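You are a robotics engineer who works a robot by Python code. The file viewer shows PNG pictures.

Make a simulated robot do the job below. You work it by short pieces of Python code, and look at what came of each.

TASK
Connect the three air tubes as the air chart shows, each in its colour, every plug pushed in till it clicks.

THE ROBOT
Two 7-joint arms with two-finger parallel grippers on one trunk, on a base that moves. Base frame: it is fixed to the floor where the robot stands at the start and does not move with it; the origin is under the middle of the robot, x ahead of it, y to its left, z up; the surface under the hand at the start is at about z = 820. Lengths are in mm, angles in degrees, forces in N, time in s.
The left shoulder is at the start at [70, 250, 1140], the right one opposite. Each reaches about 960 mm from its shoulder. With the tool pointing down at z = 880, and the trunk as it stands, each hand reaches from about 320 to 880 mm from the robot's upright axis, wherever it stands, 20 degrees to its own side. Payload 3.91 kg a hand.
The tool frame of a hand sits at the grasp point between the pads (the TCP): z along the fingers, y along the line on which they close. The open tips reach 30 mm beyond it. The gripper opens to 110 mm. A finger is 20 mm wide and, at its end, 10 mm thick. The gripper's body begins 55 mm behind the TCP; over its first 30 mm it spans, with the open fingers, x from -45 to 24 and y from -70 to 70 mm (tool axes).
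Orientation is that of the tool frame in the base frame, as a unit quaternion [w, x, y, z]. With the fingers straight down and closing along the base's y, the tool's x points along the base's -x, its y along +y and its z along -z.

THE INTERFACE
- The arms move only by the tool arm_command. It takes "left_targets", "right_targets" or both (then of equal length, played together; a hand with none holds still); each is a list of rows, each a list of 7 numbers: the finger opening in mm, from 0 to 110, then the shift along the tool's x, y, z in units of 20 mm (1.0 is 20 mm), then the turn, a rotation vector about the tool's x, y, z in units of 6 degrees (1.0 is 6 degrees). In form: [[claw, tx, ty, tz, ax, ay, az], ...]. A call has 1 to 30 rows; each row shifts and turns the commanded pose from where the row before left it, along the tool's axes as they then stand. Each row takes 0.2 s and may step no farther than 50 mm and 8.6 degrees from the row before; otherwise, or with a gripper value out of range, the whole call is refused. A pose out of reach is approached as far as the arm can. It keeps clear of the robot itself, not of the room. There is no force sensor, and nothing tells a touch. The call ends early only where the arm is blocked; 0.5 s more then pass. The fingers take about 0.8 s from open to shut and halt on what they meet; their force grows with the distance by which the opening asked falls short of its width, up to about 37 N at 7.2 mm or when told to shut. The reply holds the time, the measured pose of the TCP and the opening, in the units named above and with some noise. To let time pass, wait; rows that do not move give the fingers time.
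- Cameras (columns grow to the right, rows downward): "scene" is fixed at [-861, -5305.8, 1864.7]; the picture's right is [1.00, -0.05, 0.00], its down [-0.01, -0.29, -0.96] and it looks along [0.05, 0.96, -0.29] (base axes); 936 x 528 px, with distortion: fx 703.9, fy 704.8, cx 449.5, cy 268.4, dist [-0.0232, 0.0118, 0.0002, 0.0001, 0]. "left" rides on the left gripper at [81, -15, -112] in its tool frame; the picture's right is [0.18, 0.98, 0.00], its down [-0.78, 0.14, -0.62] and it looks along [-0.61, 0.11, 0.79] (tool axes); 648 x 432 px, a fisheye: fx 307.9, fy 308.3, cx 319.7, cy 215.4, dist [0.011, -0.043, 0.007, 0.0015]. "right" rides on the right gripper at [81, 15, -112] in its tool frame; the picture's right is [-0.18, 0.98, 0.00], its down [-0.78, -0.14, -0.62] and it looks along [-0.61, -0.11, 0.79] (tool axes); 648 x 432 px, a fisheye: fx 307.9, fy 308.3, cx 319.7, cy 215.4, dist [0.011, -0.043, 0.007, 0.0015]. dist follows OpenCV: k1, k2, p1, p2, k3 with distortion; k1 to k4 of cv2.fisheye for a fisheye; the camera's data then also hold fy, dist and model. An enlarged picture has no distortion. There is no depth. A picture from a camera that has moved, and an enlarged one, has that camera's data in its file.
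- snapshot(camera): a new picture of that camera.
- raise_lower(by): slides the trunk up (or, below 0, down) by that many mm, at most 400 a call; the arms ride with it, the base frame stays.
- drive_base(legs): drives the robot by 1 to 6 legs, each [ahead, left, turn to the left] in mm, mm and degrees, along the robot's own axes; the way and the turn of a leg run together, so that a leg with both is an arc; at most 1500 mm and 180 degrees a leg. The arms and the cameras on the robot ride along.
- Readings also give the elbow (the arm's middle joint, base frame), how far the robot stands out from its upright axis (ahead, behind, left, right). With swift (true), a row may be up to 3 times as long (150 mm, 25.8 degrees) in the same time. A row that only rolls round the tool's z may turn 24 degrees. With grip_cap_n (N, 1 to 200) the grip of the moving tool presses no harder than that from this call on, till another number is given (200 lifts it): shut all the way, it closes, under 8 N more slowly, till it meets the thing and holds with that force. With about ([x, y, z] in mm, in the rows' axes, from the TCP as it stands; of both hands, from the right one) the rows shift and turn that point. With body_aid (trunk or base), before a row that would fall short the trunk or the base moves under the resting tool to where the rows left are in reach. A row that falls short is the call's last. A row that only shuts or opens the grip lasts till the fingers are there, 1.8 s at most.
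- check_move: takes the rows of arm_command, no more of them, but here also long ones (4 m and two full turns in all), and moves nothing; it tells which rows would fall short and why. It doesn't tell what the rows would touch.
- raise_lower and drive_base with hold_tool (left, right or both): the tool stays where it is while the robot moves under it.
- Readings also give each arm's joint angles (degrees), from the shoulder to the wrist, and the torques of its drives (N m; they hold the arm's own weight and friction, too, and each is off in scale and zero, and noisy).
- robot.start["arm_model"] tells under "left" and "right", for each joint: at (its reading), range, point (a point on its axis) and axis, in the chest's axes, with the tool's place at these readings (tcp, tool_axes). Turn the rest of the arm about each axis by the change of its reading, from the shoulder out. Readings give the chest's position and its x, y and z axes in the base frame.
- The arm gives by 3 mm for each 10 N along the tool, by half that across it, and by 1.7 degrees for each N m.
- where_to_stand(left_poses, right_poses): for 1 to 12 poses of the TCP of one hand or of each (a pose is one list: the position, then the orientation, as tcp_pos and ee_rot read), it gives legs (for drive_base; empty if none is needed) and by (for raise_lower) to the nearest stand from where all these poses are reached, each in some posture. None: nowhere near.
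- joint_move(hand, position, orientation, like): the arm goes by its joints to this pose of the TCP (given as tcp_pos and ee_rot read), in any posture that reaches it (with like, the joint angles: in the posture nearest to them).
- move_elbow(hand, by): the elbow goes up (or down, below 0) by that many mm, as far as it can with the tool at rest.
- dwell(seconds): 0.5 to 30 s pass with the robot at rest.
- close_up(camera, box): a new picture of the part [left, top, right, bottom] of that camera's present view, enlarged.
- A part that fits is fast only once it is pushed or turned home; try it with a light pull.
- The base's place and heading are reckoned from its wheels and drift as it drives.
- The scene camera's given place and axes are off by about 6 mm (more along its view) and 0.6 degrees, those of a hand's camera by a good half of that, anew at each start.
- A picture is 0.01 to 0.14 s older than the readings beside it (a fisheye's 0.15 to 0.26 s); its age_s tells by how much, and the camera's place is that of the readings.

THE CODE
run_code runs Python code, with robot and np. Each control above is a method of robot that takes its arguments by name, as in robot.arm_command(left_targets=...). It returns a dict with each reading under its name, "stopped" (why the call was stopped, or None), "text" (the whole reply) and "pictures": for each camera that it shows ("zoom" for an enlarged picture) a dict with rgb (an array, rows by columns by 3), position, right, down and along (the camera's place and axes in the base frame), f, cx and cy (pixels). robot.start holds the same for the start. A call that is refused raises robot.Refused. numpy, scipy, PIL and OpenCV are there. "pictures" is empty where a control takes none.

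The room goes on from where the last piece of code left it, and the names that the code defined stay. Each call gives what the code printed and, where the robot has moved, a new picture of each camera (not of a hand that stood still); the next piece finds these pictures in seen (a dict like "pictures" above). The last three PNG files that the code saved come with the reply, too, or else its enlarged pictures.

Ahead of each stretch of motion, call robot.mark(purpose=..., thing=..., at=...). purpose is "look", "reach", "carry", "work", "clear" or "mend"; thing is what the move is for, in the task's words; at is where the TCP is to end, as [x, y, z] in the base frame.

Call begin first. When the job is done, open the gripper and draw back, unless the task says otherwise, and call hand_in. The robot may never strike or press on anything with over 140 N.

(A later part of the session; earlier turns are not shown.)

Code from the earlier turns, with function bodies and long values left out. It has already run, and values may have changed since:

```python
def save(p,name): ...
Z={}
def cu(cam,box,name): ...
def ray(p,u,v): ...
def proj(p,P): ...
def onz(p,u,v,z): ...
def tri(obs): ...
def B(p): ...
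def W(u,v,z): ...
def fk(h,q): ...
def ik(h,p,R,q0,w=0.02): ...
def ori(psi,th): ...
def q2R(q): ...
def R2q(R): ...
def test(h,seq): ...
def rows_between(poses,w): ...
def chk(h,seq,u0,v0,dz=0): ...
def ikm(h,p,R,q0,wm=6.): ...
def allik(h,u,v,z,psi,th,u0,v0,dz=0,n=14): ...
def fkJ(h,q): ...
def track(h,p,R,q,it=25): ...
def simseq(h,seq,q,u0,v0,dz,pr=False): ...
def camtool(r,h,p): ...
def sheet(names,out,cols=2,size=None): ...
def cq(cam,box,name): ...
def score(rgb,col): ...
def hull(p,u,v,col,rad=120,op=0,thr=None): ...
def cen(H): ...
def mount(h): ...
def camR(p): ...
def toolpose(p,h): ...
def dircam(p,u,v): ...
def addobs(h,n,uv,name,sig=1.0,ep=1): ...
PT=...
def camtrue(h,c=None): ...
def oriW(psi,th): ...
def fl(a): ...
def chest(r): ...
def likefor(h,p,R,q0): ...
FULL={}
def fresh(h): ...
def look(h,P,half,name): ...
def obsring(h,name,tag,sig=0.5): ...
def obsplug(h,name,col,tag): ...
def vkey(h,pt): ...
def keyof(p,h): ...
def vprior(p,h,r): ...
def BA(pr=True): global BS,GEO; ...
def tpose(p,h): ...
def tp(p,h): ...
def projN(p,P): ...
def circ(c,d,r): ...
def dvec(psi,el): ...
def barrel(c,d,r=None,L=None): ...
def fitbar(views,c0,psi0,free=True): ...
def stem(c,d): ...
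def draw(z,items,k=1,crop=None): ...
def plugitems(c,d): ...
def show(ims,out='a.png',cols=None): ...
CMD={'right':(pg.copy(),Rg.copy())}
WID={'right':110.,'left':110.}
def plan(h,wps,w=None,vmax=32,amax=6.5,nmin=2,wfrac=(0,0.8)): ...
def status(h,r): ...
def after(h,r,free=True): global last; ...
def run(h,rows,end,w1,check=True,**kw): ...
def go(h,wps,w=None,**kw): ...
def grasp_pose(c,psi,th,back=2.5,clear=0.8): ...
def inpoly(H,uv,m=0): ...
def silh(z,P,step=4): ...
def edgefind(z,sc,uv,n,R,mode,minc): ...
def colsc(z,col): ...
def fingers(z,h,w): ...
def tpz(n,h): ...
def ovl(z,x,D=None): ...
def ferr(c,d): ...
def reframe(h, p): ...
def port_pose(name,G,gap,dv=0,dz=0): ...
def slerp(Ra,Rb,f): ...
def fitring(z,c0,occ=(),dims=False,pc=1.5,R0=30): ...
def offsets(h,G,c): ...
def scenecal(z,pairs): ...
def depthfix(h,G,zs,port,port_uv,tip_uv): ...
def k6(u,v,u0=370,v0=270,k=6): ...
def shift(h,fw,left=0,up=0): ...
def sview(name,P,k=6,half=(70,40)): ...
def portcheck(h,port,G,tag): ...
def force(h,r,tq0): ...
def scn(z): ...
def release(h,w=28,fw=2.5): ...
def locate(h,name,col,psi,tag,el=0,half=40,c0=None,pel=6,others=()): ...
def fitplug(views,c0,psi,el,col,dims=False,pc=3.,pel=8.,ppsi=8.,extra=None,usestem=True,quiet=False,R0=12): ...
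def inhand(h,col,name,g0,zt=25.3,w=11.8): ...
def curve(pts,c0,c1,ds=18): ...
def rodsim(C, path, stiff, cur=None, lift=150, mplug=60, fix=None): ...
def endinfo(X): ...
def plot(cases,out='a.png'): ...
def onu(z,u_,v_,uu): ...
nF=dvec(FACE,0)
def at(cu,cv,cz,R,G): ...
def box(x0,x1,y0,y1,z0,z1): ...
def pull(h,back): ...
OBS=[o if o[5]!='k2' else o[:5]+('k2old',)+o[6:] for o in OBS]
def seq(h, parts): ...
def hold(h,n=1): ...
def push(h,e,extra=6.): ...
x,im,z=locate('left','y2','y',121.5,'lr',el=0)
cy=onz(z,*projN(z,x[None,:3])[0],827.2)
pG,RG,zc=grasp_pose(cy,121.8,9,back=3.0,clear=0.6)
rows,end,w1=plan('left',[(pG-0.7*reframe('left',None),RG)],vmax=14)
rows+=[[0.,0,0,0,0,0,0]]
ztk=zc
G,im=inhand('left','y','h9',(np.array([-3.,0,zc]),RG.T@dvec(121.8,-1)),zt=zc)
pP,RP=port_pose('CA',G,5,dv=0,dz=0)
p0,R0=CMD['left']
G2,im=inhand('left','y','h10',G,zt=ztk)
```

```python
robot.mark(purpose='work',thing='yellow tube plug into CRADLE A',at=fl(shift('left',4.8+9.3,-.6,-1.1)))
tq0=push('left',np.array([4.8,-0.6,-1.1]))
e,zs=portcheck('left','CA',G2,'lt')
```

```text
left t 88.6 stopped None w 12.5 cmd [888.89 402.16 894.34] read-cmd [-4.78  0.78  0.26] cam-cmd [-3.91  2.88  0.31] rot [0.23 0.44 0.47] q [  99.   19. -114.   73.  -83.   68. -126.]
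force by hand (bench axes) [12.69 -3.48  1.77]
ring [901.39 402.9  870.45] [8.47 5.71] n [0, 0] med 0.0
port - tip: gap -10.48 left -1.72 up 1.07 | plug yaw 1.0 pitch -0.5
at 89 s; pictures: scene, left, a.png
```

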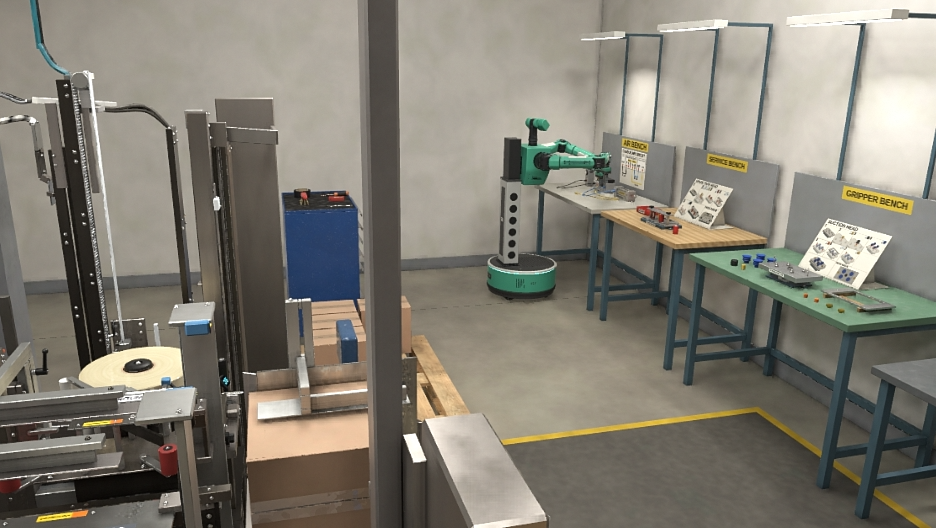

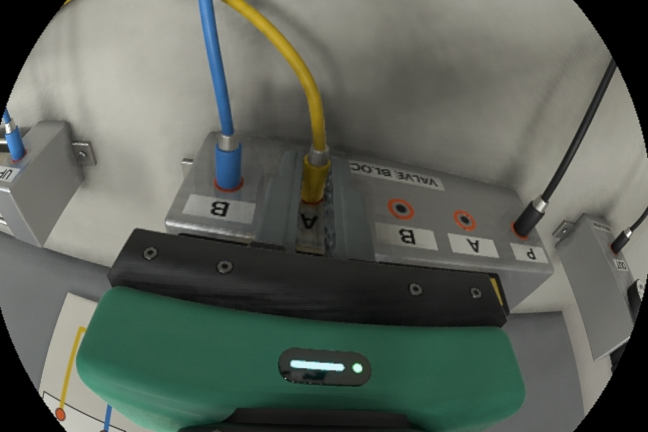

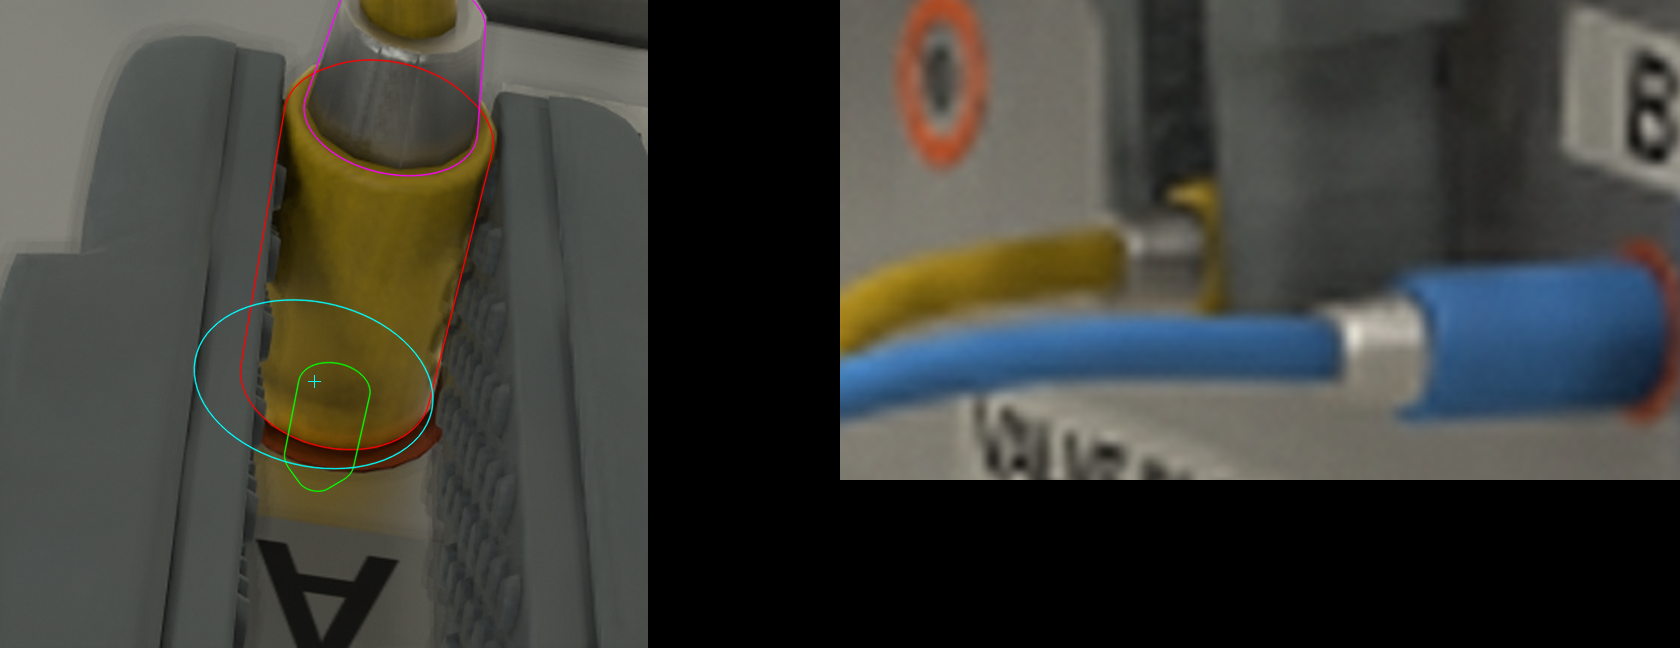

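```python
robot.mark(purpose='work',thing='yellow tube plug in CRADLE A, light pull',at=fl(shift('left',-4.6)))
pull('left',8.0)
e,zs=portcheck('left','CA',G2,'lu')
cq('scene',[555,175,625,205],'sl'); zs=scn(Z['sl'])
c0=onz(scn(Z['sk']),222,297,827); H=hull(zs,*proj(zs,c0),'y',rad=45,op=12); cy=onz(zs,*cen(H),827.3); print(B(c0),B(cy))
show([draw(zs,plugitems(cy,dvec(126,0)))],'b.png')
```

```text
left t 89.7 stopped None w 12.5 cmd [880.89 402.12 894.34] read-cmd [ 2.8   0.8  -0.14] cam-cmd [ 2.81  2.11 -0.58] rot [ 0.09 -0.41  0.43] q [  99.   20. -114.   75.  -84.   67. -124.]
force by hand (bench axes) [-6.87 -1.54  4.04]
ring [901.39 402.9  870.45] [8.47 5.71] n [0, 0] med 0.0
port - tip: gap -10.07 left -1.30 up 1.23 | plug yaw 1.0 pitch 0.5
[642.37 357.37 827.  ] [640.27 356.17 827.3 ]
at 90 s; pictures: scene, a.png, b.png
```

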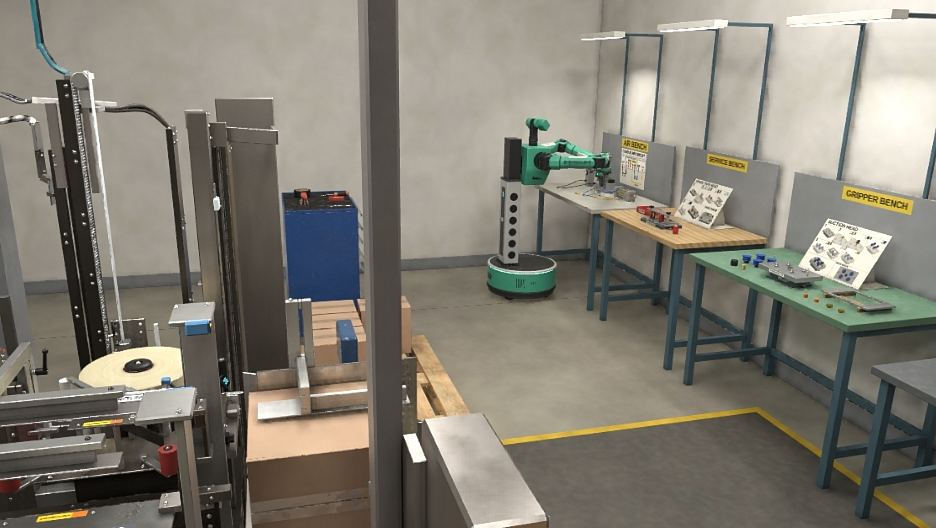

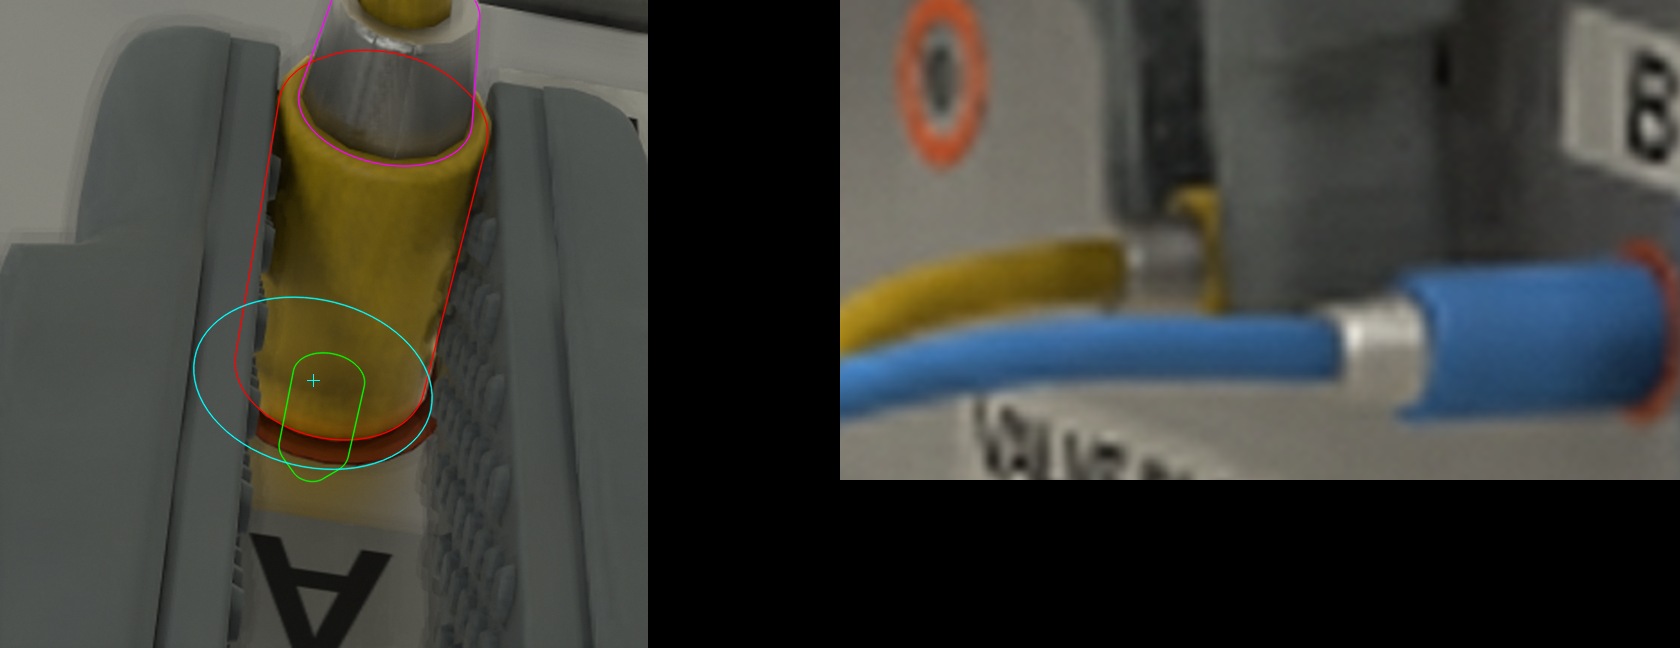

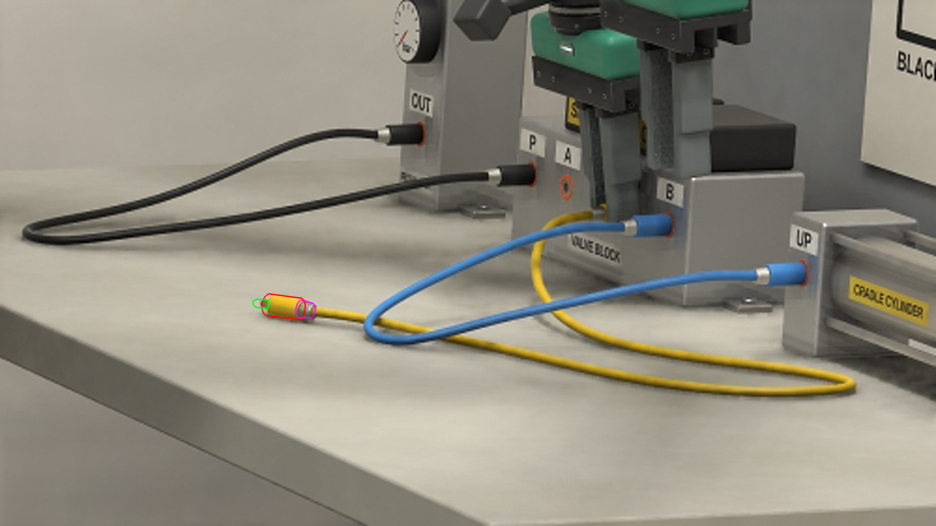

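```python
OBS=[o if o[5]!='y1' else o[:5]+('y1old',)+o[6:] for o in OBS]; PT['y1old']=PT['y1'].copy(); PT['y1']=cy
pG,RG,zc=grasp_pose(cy,119,10); Gy=(np.array([-3.,0,25.6]),RG.T@dvec(119,0)); pP,RP=port_pose('DOWN',Gy,-9.3)
P_=[CMD['right'],(pG-RG[:,2]*40,RG),(pG,RG),at(570,270,850,slerp(RG,RP,.25),Gy),at(600,90,868,slerp(RG,RP,.7),Gy),at(760,-20,870,RP,Gy),(pP,RP)]
print(robot.check_move(right_targets=rows_between(P_,28))['text'])
robot.mark(purpose='clear',thing='yellow tube plug in CRADLE A',at=fl(W(745,620,1020)))
run('left',*release('left',fw=2.8))
pl,Rl=CMD['left']; pr_,Rr=CMD['right']
rl,el_,wl=plan('left',[(pl+W(-10,0,32),Rl),(W(745,620,1020),Rl)],w=50,vmax=26,wfrac=(.4,1))
rr,er,wr=plan('right',[(W(715,280,945),slerp(Rr,RG,.6)),(pG-RG[:,2]*42,RG)],vmax=26,amax=7.3)
rr=[[float(WID['right']),0,0,0,0,0,0]]*2+rr+[[wr,0,0,0,0,0,0]]; rl=rl+[[wl,0,0,0,0,0,0]]*(len(rr)-len(rl)); rl=[fl(a) for a in rl]; rr=[fl(a) for a in rr]; print(len(rl),len(rr))
c=robot.check_move(left_targets=rl,right_targets=rr)['text']; print(c)
if 'short' not in c:
    robot.mark(purpose='reach',thing='second yellow tube plug',at=fl(pG))
    r=robot.arm_command(left_targets=rl,right_targets=rr); CMD['left']=el_;WID['left']=wl;CMD['right']=er;WID['right']=wr; after('left',r); after('right',r)
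    x,im,z=locate('right','y1','y',119,'rp',el=0); show([im])
```

```text
every row is in reach
left t 90.5 stopped None w 27.6 cmd [883.69 402.13 894.34] read-cmd [-0.36  0.45  0.26] cam-cmd [-0.84  1.01  0.96] rot [-0.14  0.05  0.32] q [  99.   19. -114.   74.  -84.   67. -125.]
22 22
every row is in reach
left t 95.7 stopped None w 49.7 cmd [ 745.  620. 1020.] read-cmd [0.41 2.4  1.2 ] cam-cmd [-0.71  3.21 -1.21] rot [-0.14  0.12  0.09] q [ 118.   56. -116.  107.  -83.   78. -131.]
right t 95.7 stopped None w 27.5 cmd [647.18 343.7  893.74] read-cmd [-0.26  0.88  0.96] cam-cmd [-0.12  1.01  1.69] rot [-0.16  0.04 -0.08] q [ 84.  18. -91. 104.  89. -80. -34.]
plug [641.72 348.55 831.39] psi,el [118.19  -2.58] dims [ 6.77 23.97  9.27  5.35  0.29  2.57] sd [0.1  0.14 0.25 0.08 0.17] n [161, 30, 27] med 0.27
at 96 s; pictures: scene, right, left, a.png
```

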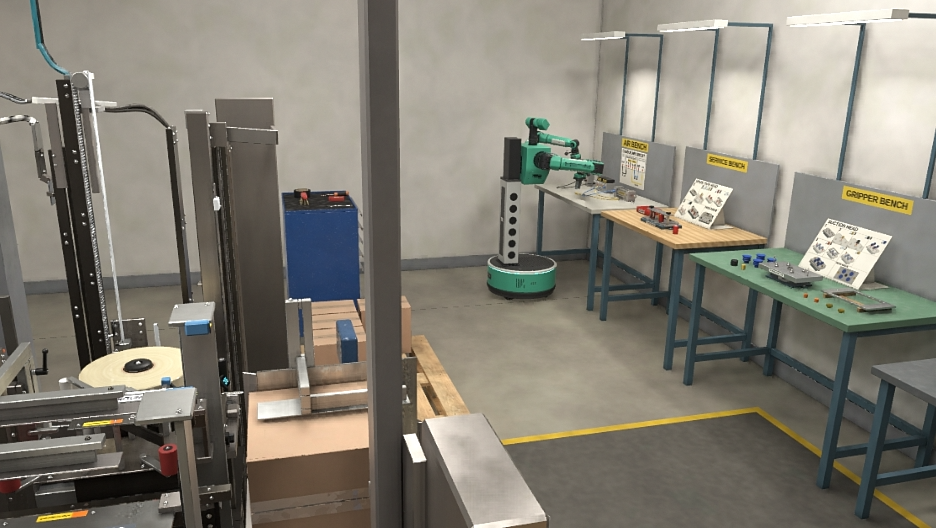

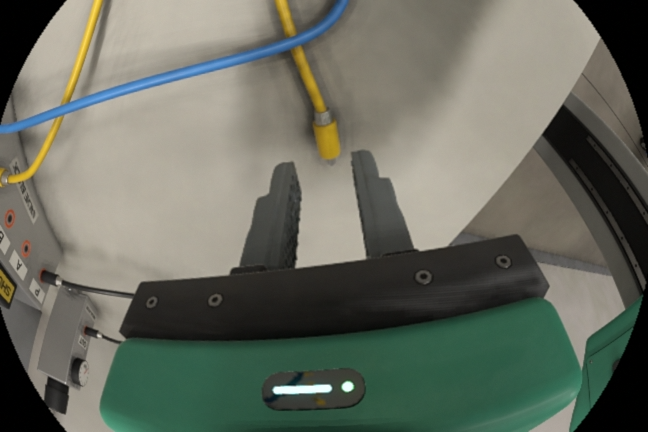

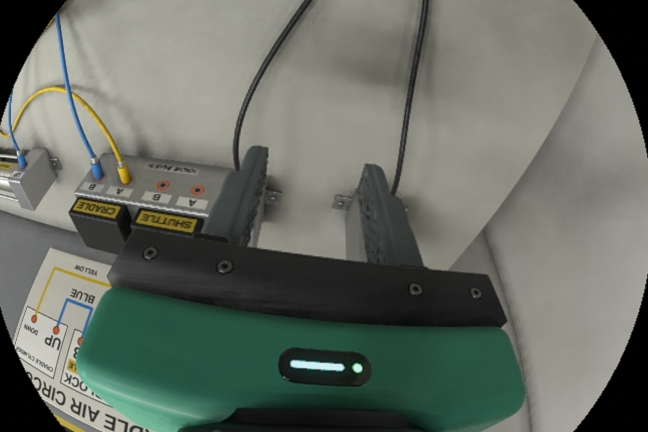

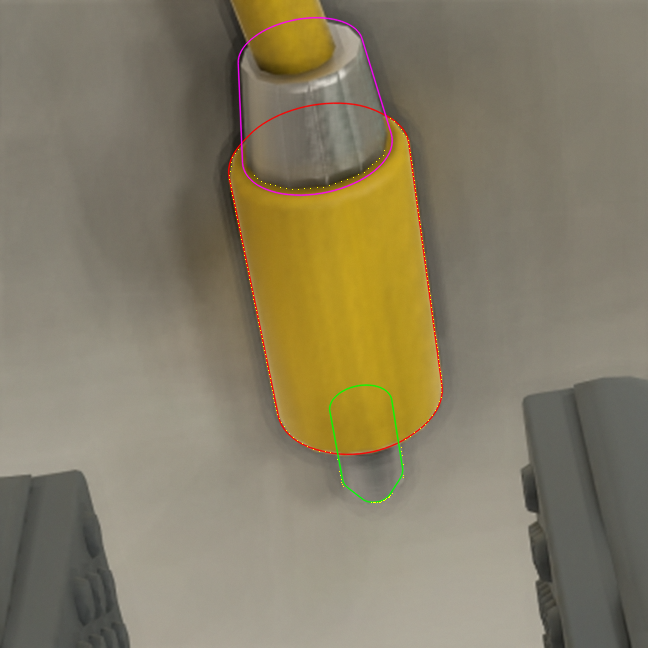

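```python
cy=onz(z,*projN(z,x[None,:3])[0],827.3); print(B(cy),B(reframe('right',None)))
pG,RG,zc=grasp_pose(cy,118.2,9,back=3.6,clear=0.6); print(zc)
rows,end,w1=plan('right',[(pG-0.7*reframe('right',None),RG)],vmax=14); rows+=[[0.,0,0,0,0,0,0]]
run('right',rows,end,0.); ztk=zc
G,im=inhand('right','y','h11',(np.array([-3.6,0,zc]),RG.T@dvec(118.2,-1)),zt=zc)
show([im])
```

```text
[640.63 350.97 827.3 ] [-0.19  0.94  1.32]
25.674251583370474
right t 97.8 stopped None w 12.5 cmd [644.34 343.64 851.17] read-cmd [ 0.25 -0.66  0.13] cam-cmd [0.85 0.01 0.83] rot [-0.19  0.09 -0.19] q [ 80.  17. -94. 103.  84. -78. -33.]
plug [640.96 350.78 826.98] psi,el [118.01  -0.09] dims [ 6.77 23.97  9.27  5.35  0.29  2.57] sd [0.05 0.05 0.05 0.17 0.14] n [24, 36, 17] med 0.33
in tool c [-4.54 -0.12 25.67] pitch(z+) 8.94 yaw -0.04 tip [-25.55  -0.13  28.97]
at 98 s; pictures: scene, right, a.png
```

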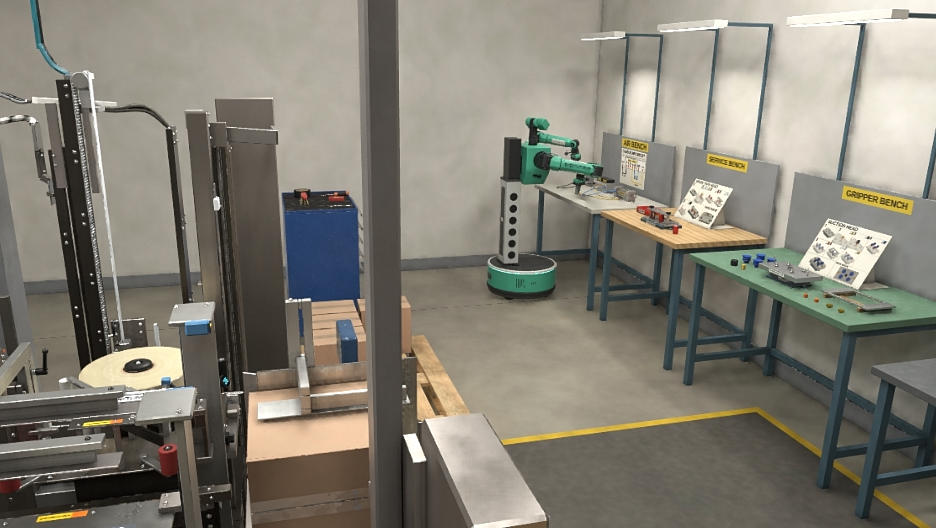

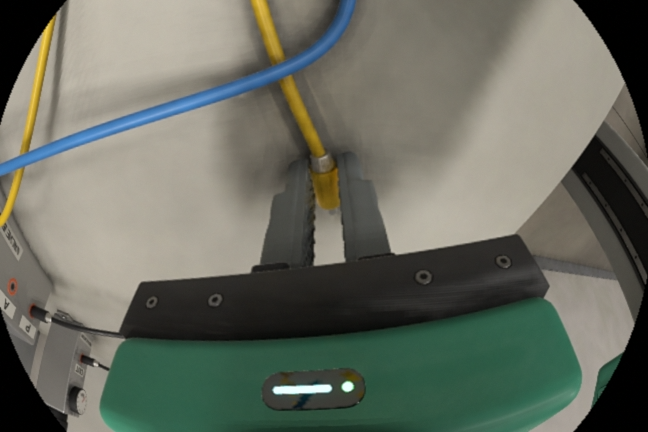

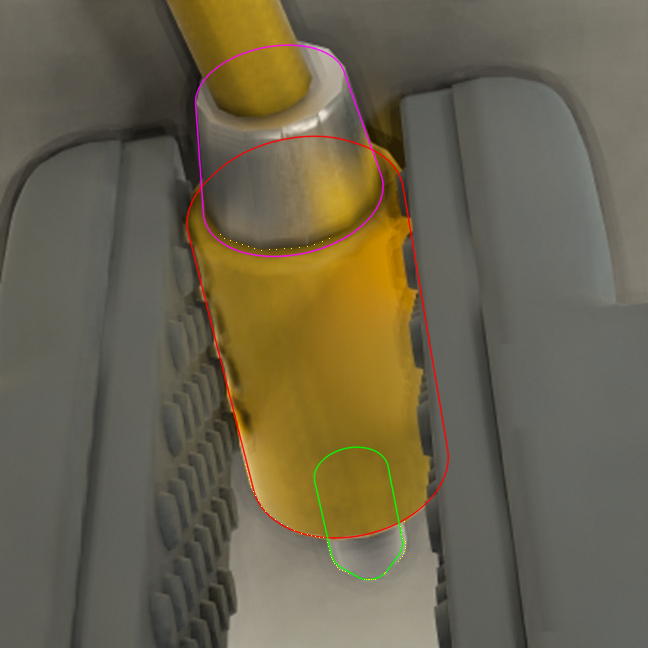

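```python
zf=tp(FULL['right'],'right'); print([B(onz(zf,u,v,829)) for u,v in((347,5),(330,40),(285,68))])
zs=scn(Z['sl']); print([B(onz(zs,u,v,826)) for u,v in((370,322),(385,340),(410,341))])
pP,RP=port_pose('DOWN',G,5,dv=1.3,dz=-0.3); p0,R0=CMD['right']
robot.mark(purpose='carry',thing='yellow tube plug to DOWN',at=fl(pP))
go('right',[at(612,352,838,slerp(R0,RP,0.0),G),at(562,275,846,slerp(R0,RP,.18),G),at(595,100,868,slerp(R0,RP,.62),G),at(715,-15,871,slerp(R0,RP,.95),G),(pP-nF*70,RP)],vmax=27,amax=7.3)
cq('scene',[555,170,645,210],'sm'); save(Z['sm'],'a.png')
```

```text
[array([662.43, 264.76, 829.  ]), array([663.7 , 280.15, 829.  ]), array([676.71, 296.22, 829.  ])]
[array([673.62, 299.14, 826.  ]), array([656.32, 238.92, 826.  ]), array([670.05, 232.35, 826.  ])]
24 rows
right t 103.6 stopped None w 12.5 cmd [798.99 -23.61 894.02] read-cmd [ 0.02 -0.99 -0.12] cam-cmd [ 1.1  -0.9  -0.44] rot [-0.01 -0.01  0.04] q [ 83.  53. -89.  96.  80. -80.  42.]
at 104 s; pictures: scene, right, a.png
```

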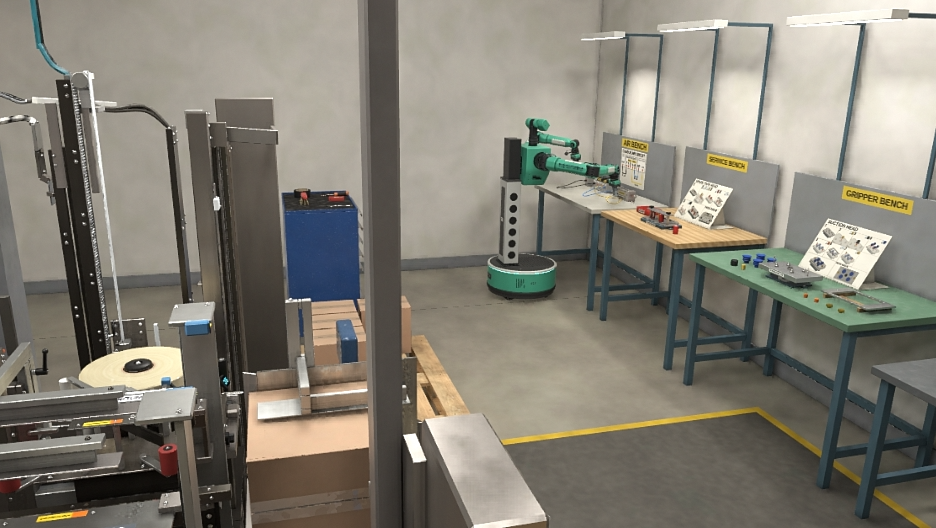

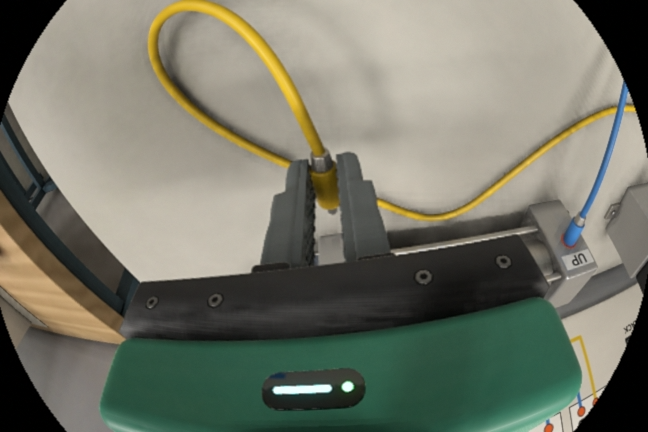

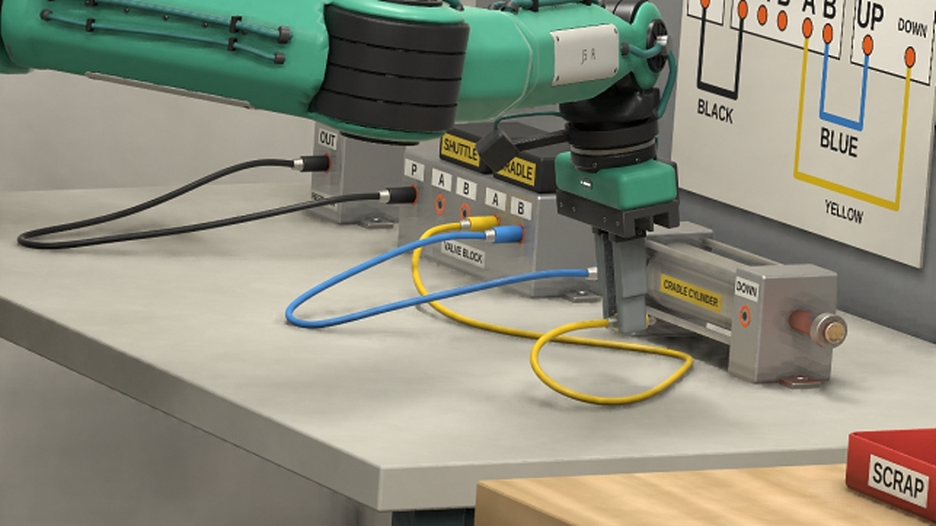

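```python
run('right',*seq('right',[lambda:plan('right',[(pP,RP)],vmax=17),lambda:hold('right')]))
G2,im=inhand('right','y','h12',G,zt=ztk); show([im],'b.png')
e,zs=portcheck('right','DOWN',G2,'rq')
```

```text
right t 105.5 stopped None w 12.5 cmd [868.99 -23.25 894.02] read-cmd [-0.36  0.99  0.38] cam-cmd [ 0.44 -0.83  1.05] rot [ 0.   -0.01  0.13] q [ 84.  45. -88.  80.  81. -79.  35.]
plug [877.53 -23.14 870.08] psi,el [0.84 0.25] dims [ 6.77 23.97  9.27  5.35  0.29  2.57] sd [0.05 0.03 0.04 0.11 0.12] n [24, 38, 27] med 0.33
in tool c [-4.58 -0.05 25.67] pitch(z+) 8.67 yaw 0.32 tip [-25.61   0.07  28.88]
ring [905.02 -24.05 870.67] [8.47 5.71] n [28, 42] med 0.2
port - tip: gap 6.21 left -1.26 up 0.50 | plug yaw 0.5 pitch 0.2
at 106 s; pictures: scene, right, b.png, a.png
```

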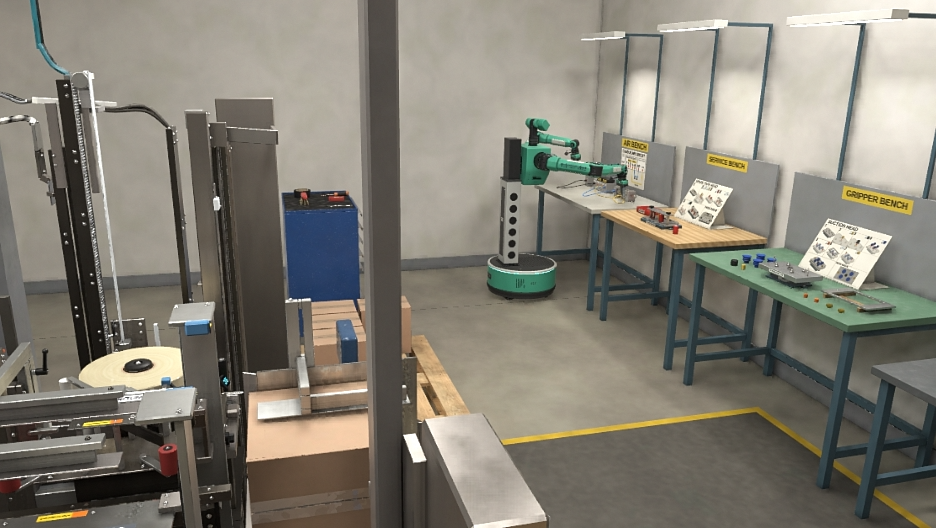

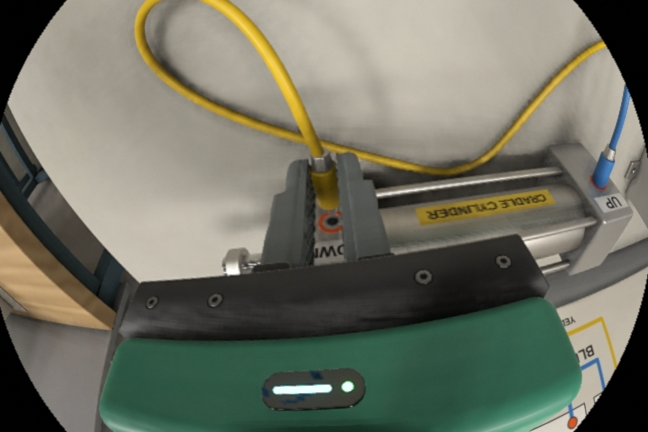

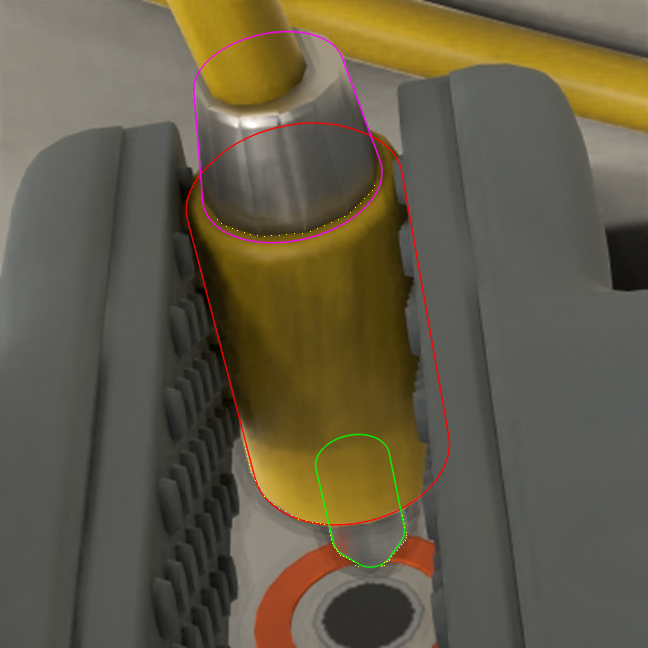

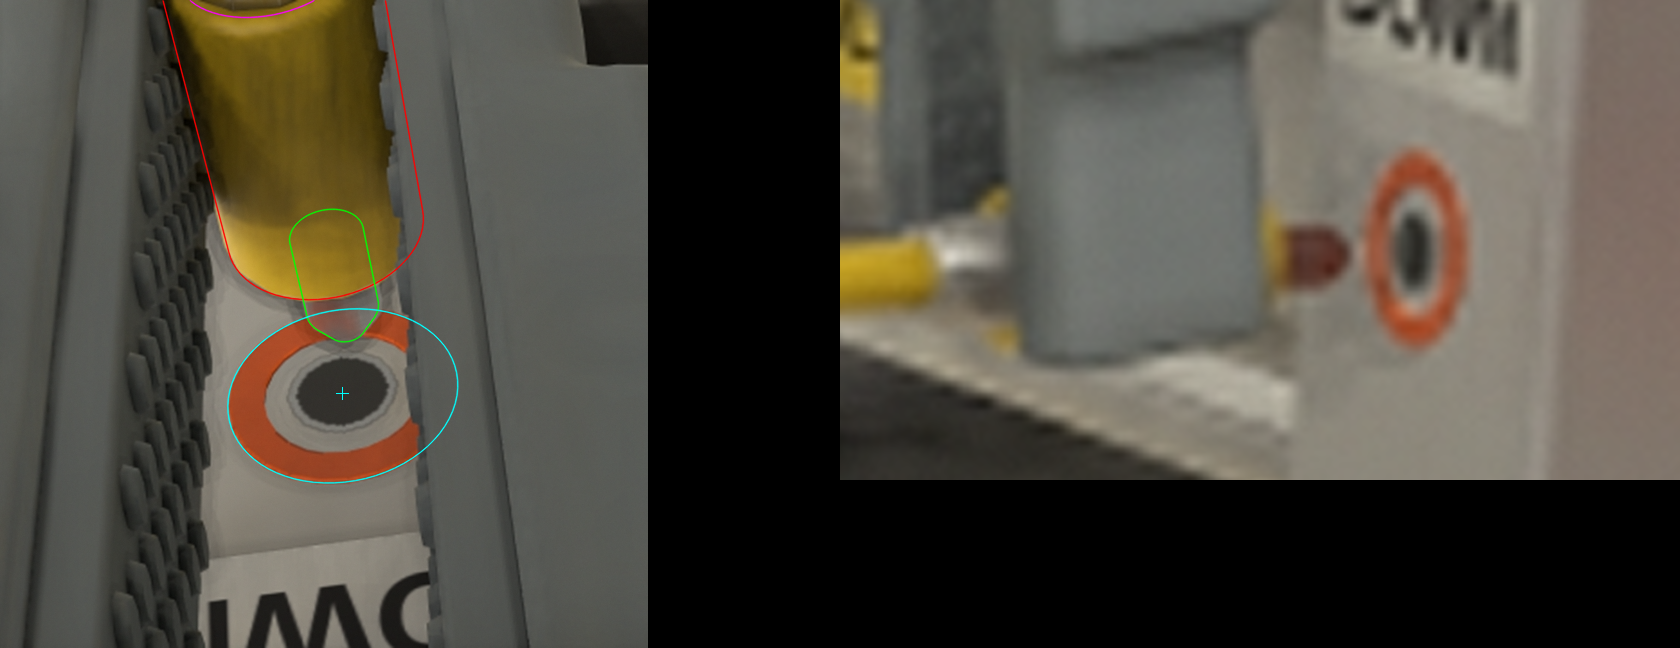

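```python
robot.mark(purpose='work',thing='yellow tube plug into DOWN',at=fl(shift('right',6.1+9.3,-1.2,.5)))
tq0=push('right',np.array([6.1,-1.2,0.5]),extra=5.)
e,zs=portcheck('right','DOWN',G2,'rr')
```

```text
right t 107.8 stopped None w 12.5 cmd [889.4  -24.35 894.52] read-cmd [-6.51  0.02  0.78] cam-cmd [-4.13  1.06 -0.24] rot [-0.12  0.77  0.16] q [ 84.  43. -88.  75.  82. -80.  32.]
force by hand (bench axes) [15.66 -1.75  1.46]
ring [904.01 -23.67 869.8 ] [8.47 5.71] n [4, 0] med 0.19
port - tip: gap -9.52 left -0.08 up -0.04 | plug yaw 0.5 pitch -0.5
at 108 s; pictures: scene, right, a.png
```

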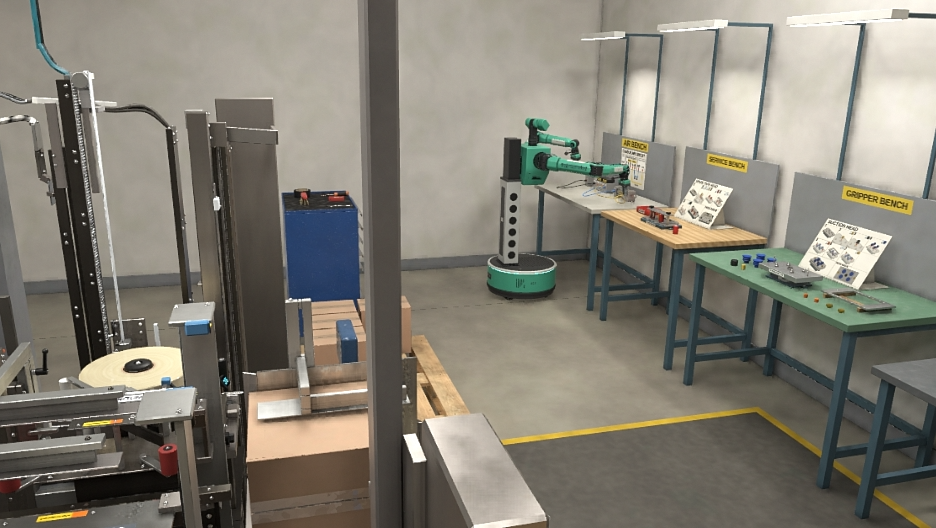

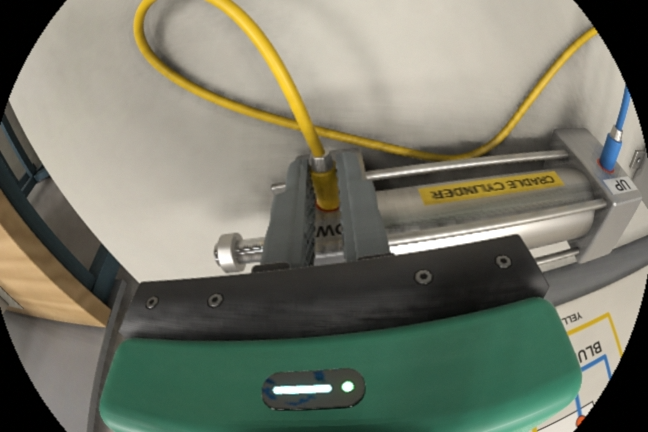

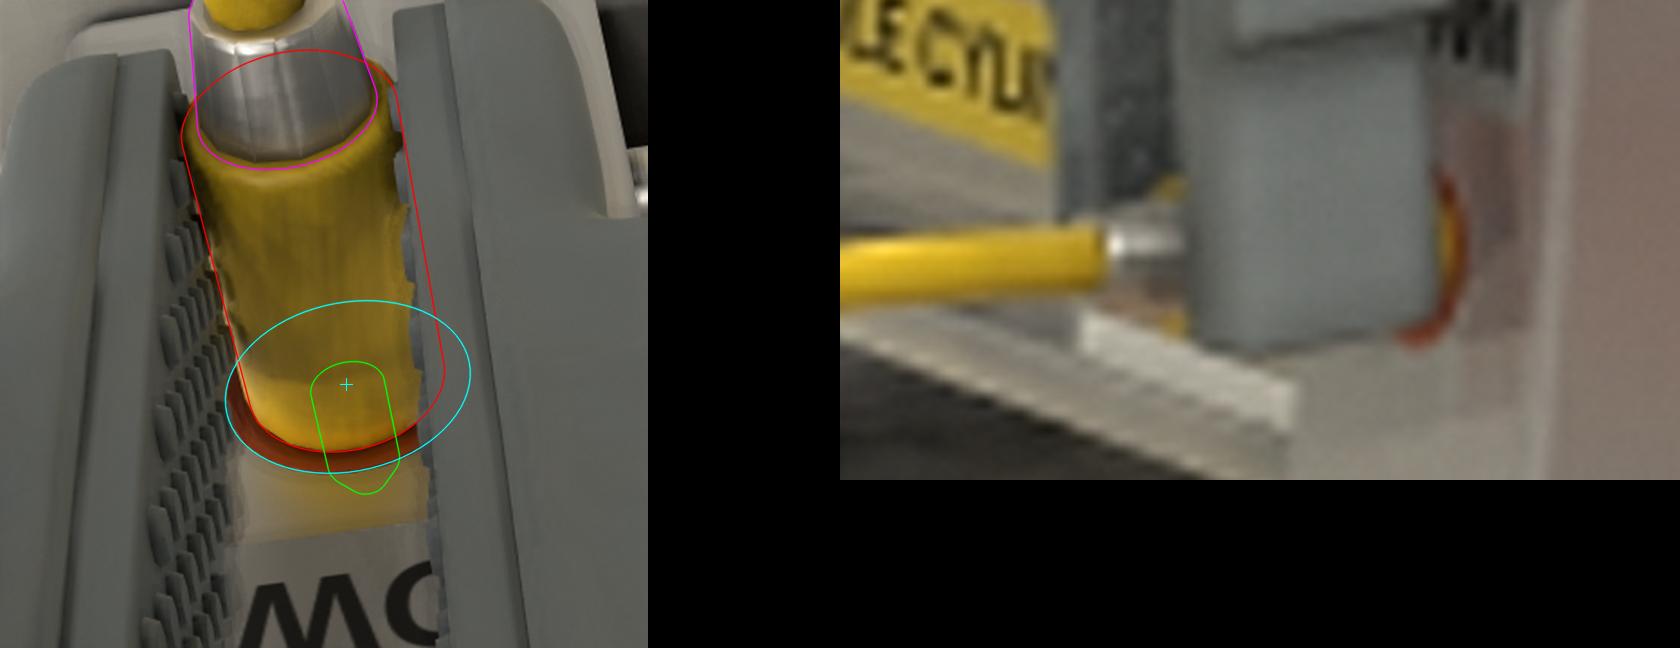

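```python
robot.mark(purpose='work',thing='yellow tube plug in DOWN, light pull',at=fl(shift('right',-5.2)))
pull('right',8.3)
e,zs=portcheck('right','DOWN',G2,'rs')
```

```text
right t 109.1 stopped None w 12.5 cmd [881.1  -24.39 894.52] read-cmd [2.41 0.66 0.08] cam-cmd [3.96 0.41 0.19] rot [ 0.01 -0.33  0.1 ] q [ 84.  44. -88.  77.  81. -79.  33.]
force by hand (bench axes) [-13.39  -0.46   4.81]
ring [904.35 -23.75 870.31] [8.47 5.71] n [4, 0] med 0.38
port - tip: gap -9.84 left -0.16 up 0.04 | plug yaw 0.5 pitch 0.6
at 109 s; pictures: scene, a.png
```

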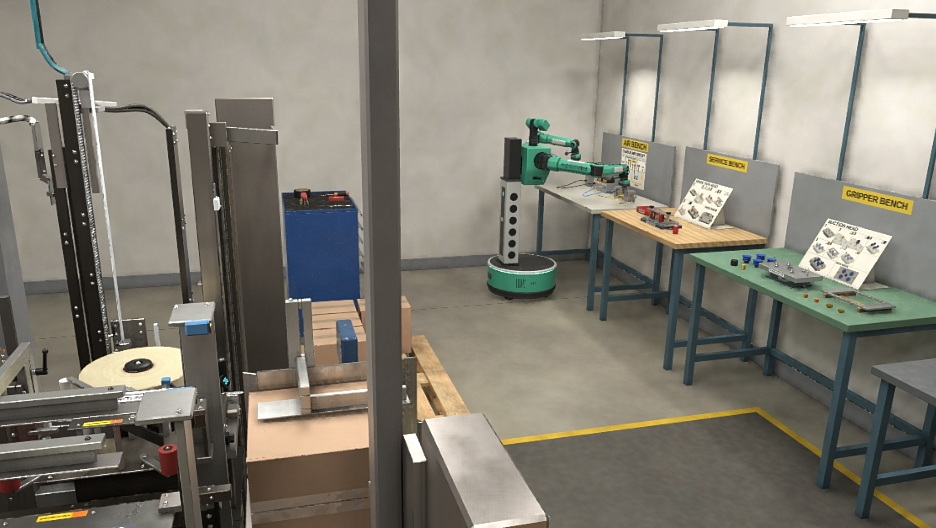

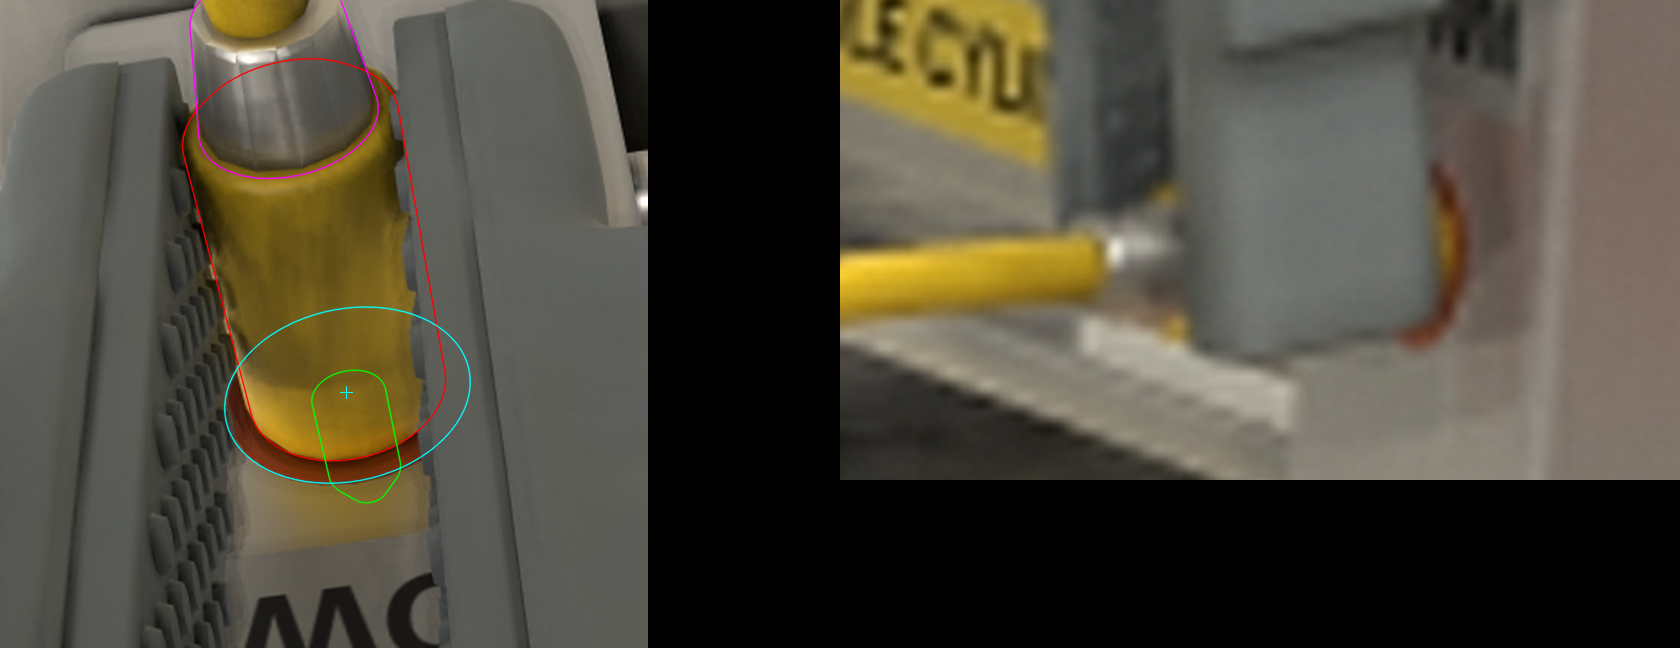

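```python
robot.mark(purpose='clear',thing='yellow tube plug in DOWN',at=fl(W(730,-30,1050)))
run('right',*seq('right',[lambda:release('right',fw=3.0),lambda:plan('right',[(CMD['right'][0]+W(-10,0,32),CMD['right'][1]),(W(730,-30,1050),CMD['right'][1])],w=70,vmax=28,wfrac=(.35,1)),lambda:hold('right')]))
cq('scene',[555,155,650,210],'sn'); save(Z['sn'],'a.png')
ims=[]
for n in('OUT','P','CA','CB','UP','DOWN'):
    zs,_=sview('fin'+n,PT[n]); u0_,v0_=zs['crop']; c=PT[n]-nF*12
    ims.append(draw(zs,[],k=4)[v0_*4:(v0_+80)*4,u0_*4:(u0_+140)*4])
show(ims,'b.png',3)
fresh('left')
ims=[np.asarray(look(h,PT[n]-nF*10,26,'end'+n)['rgb']).astype('uint8') for h,n in(('left','CA'),('right','UP'),('right','DOWN'))]
show(ims,'c.png')
```

```text
right t 112.1 stopped None w 69.7 cmd [ 730.  -30. 1050.] read-cmd [-1.01 -1.23  1.4 ] cam-cmd [-2.06 -0.98  1.05] rot [0.18 0.09 0.02] q [ 97.  61. -83. 108.  91. -95.  46.]
at 112 s; pictures: scene, right, a.png, b.png, c.png
```

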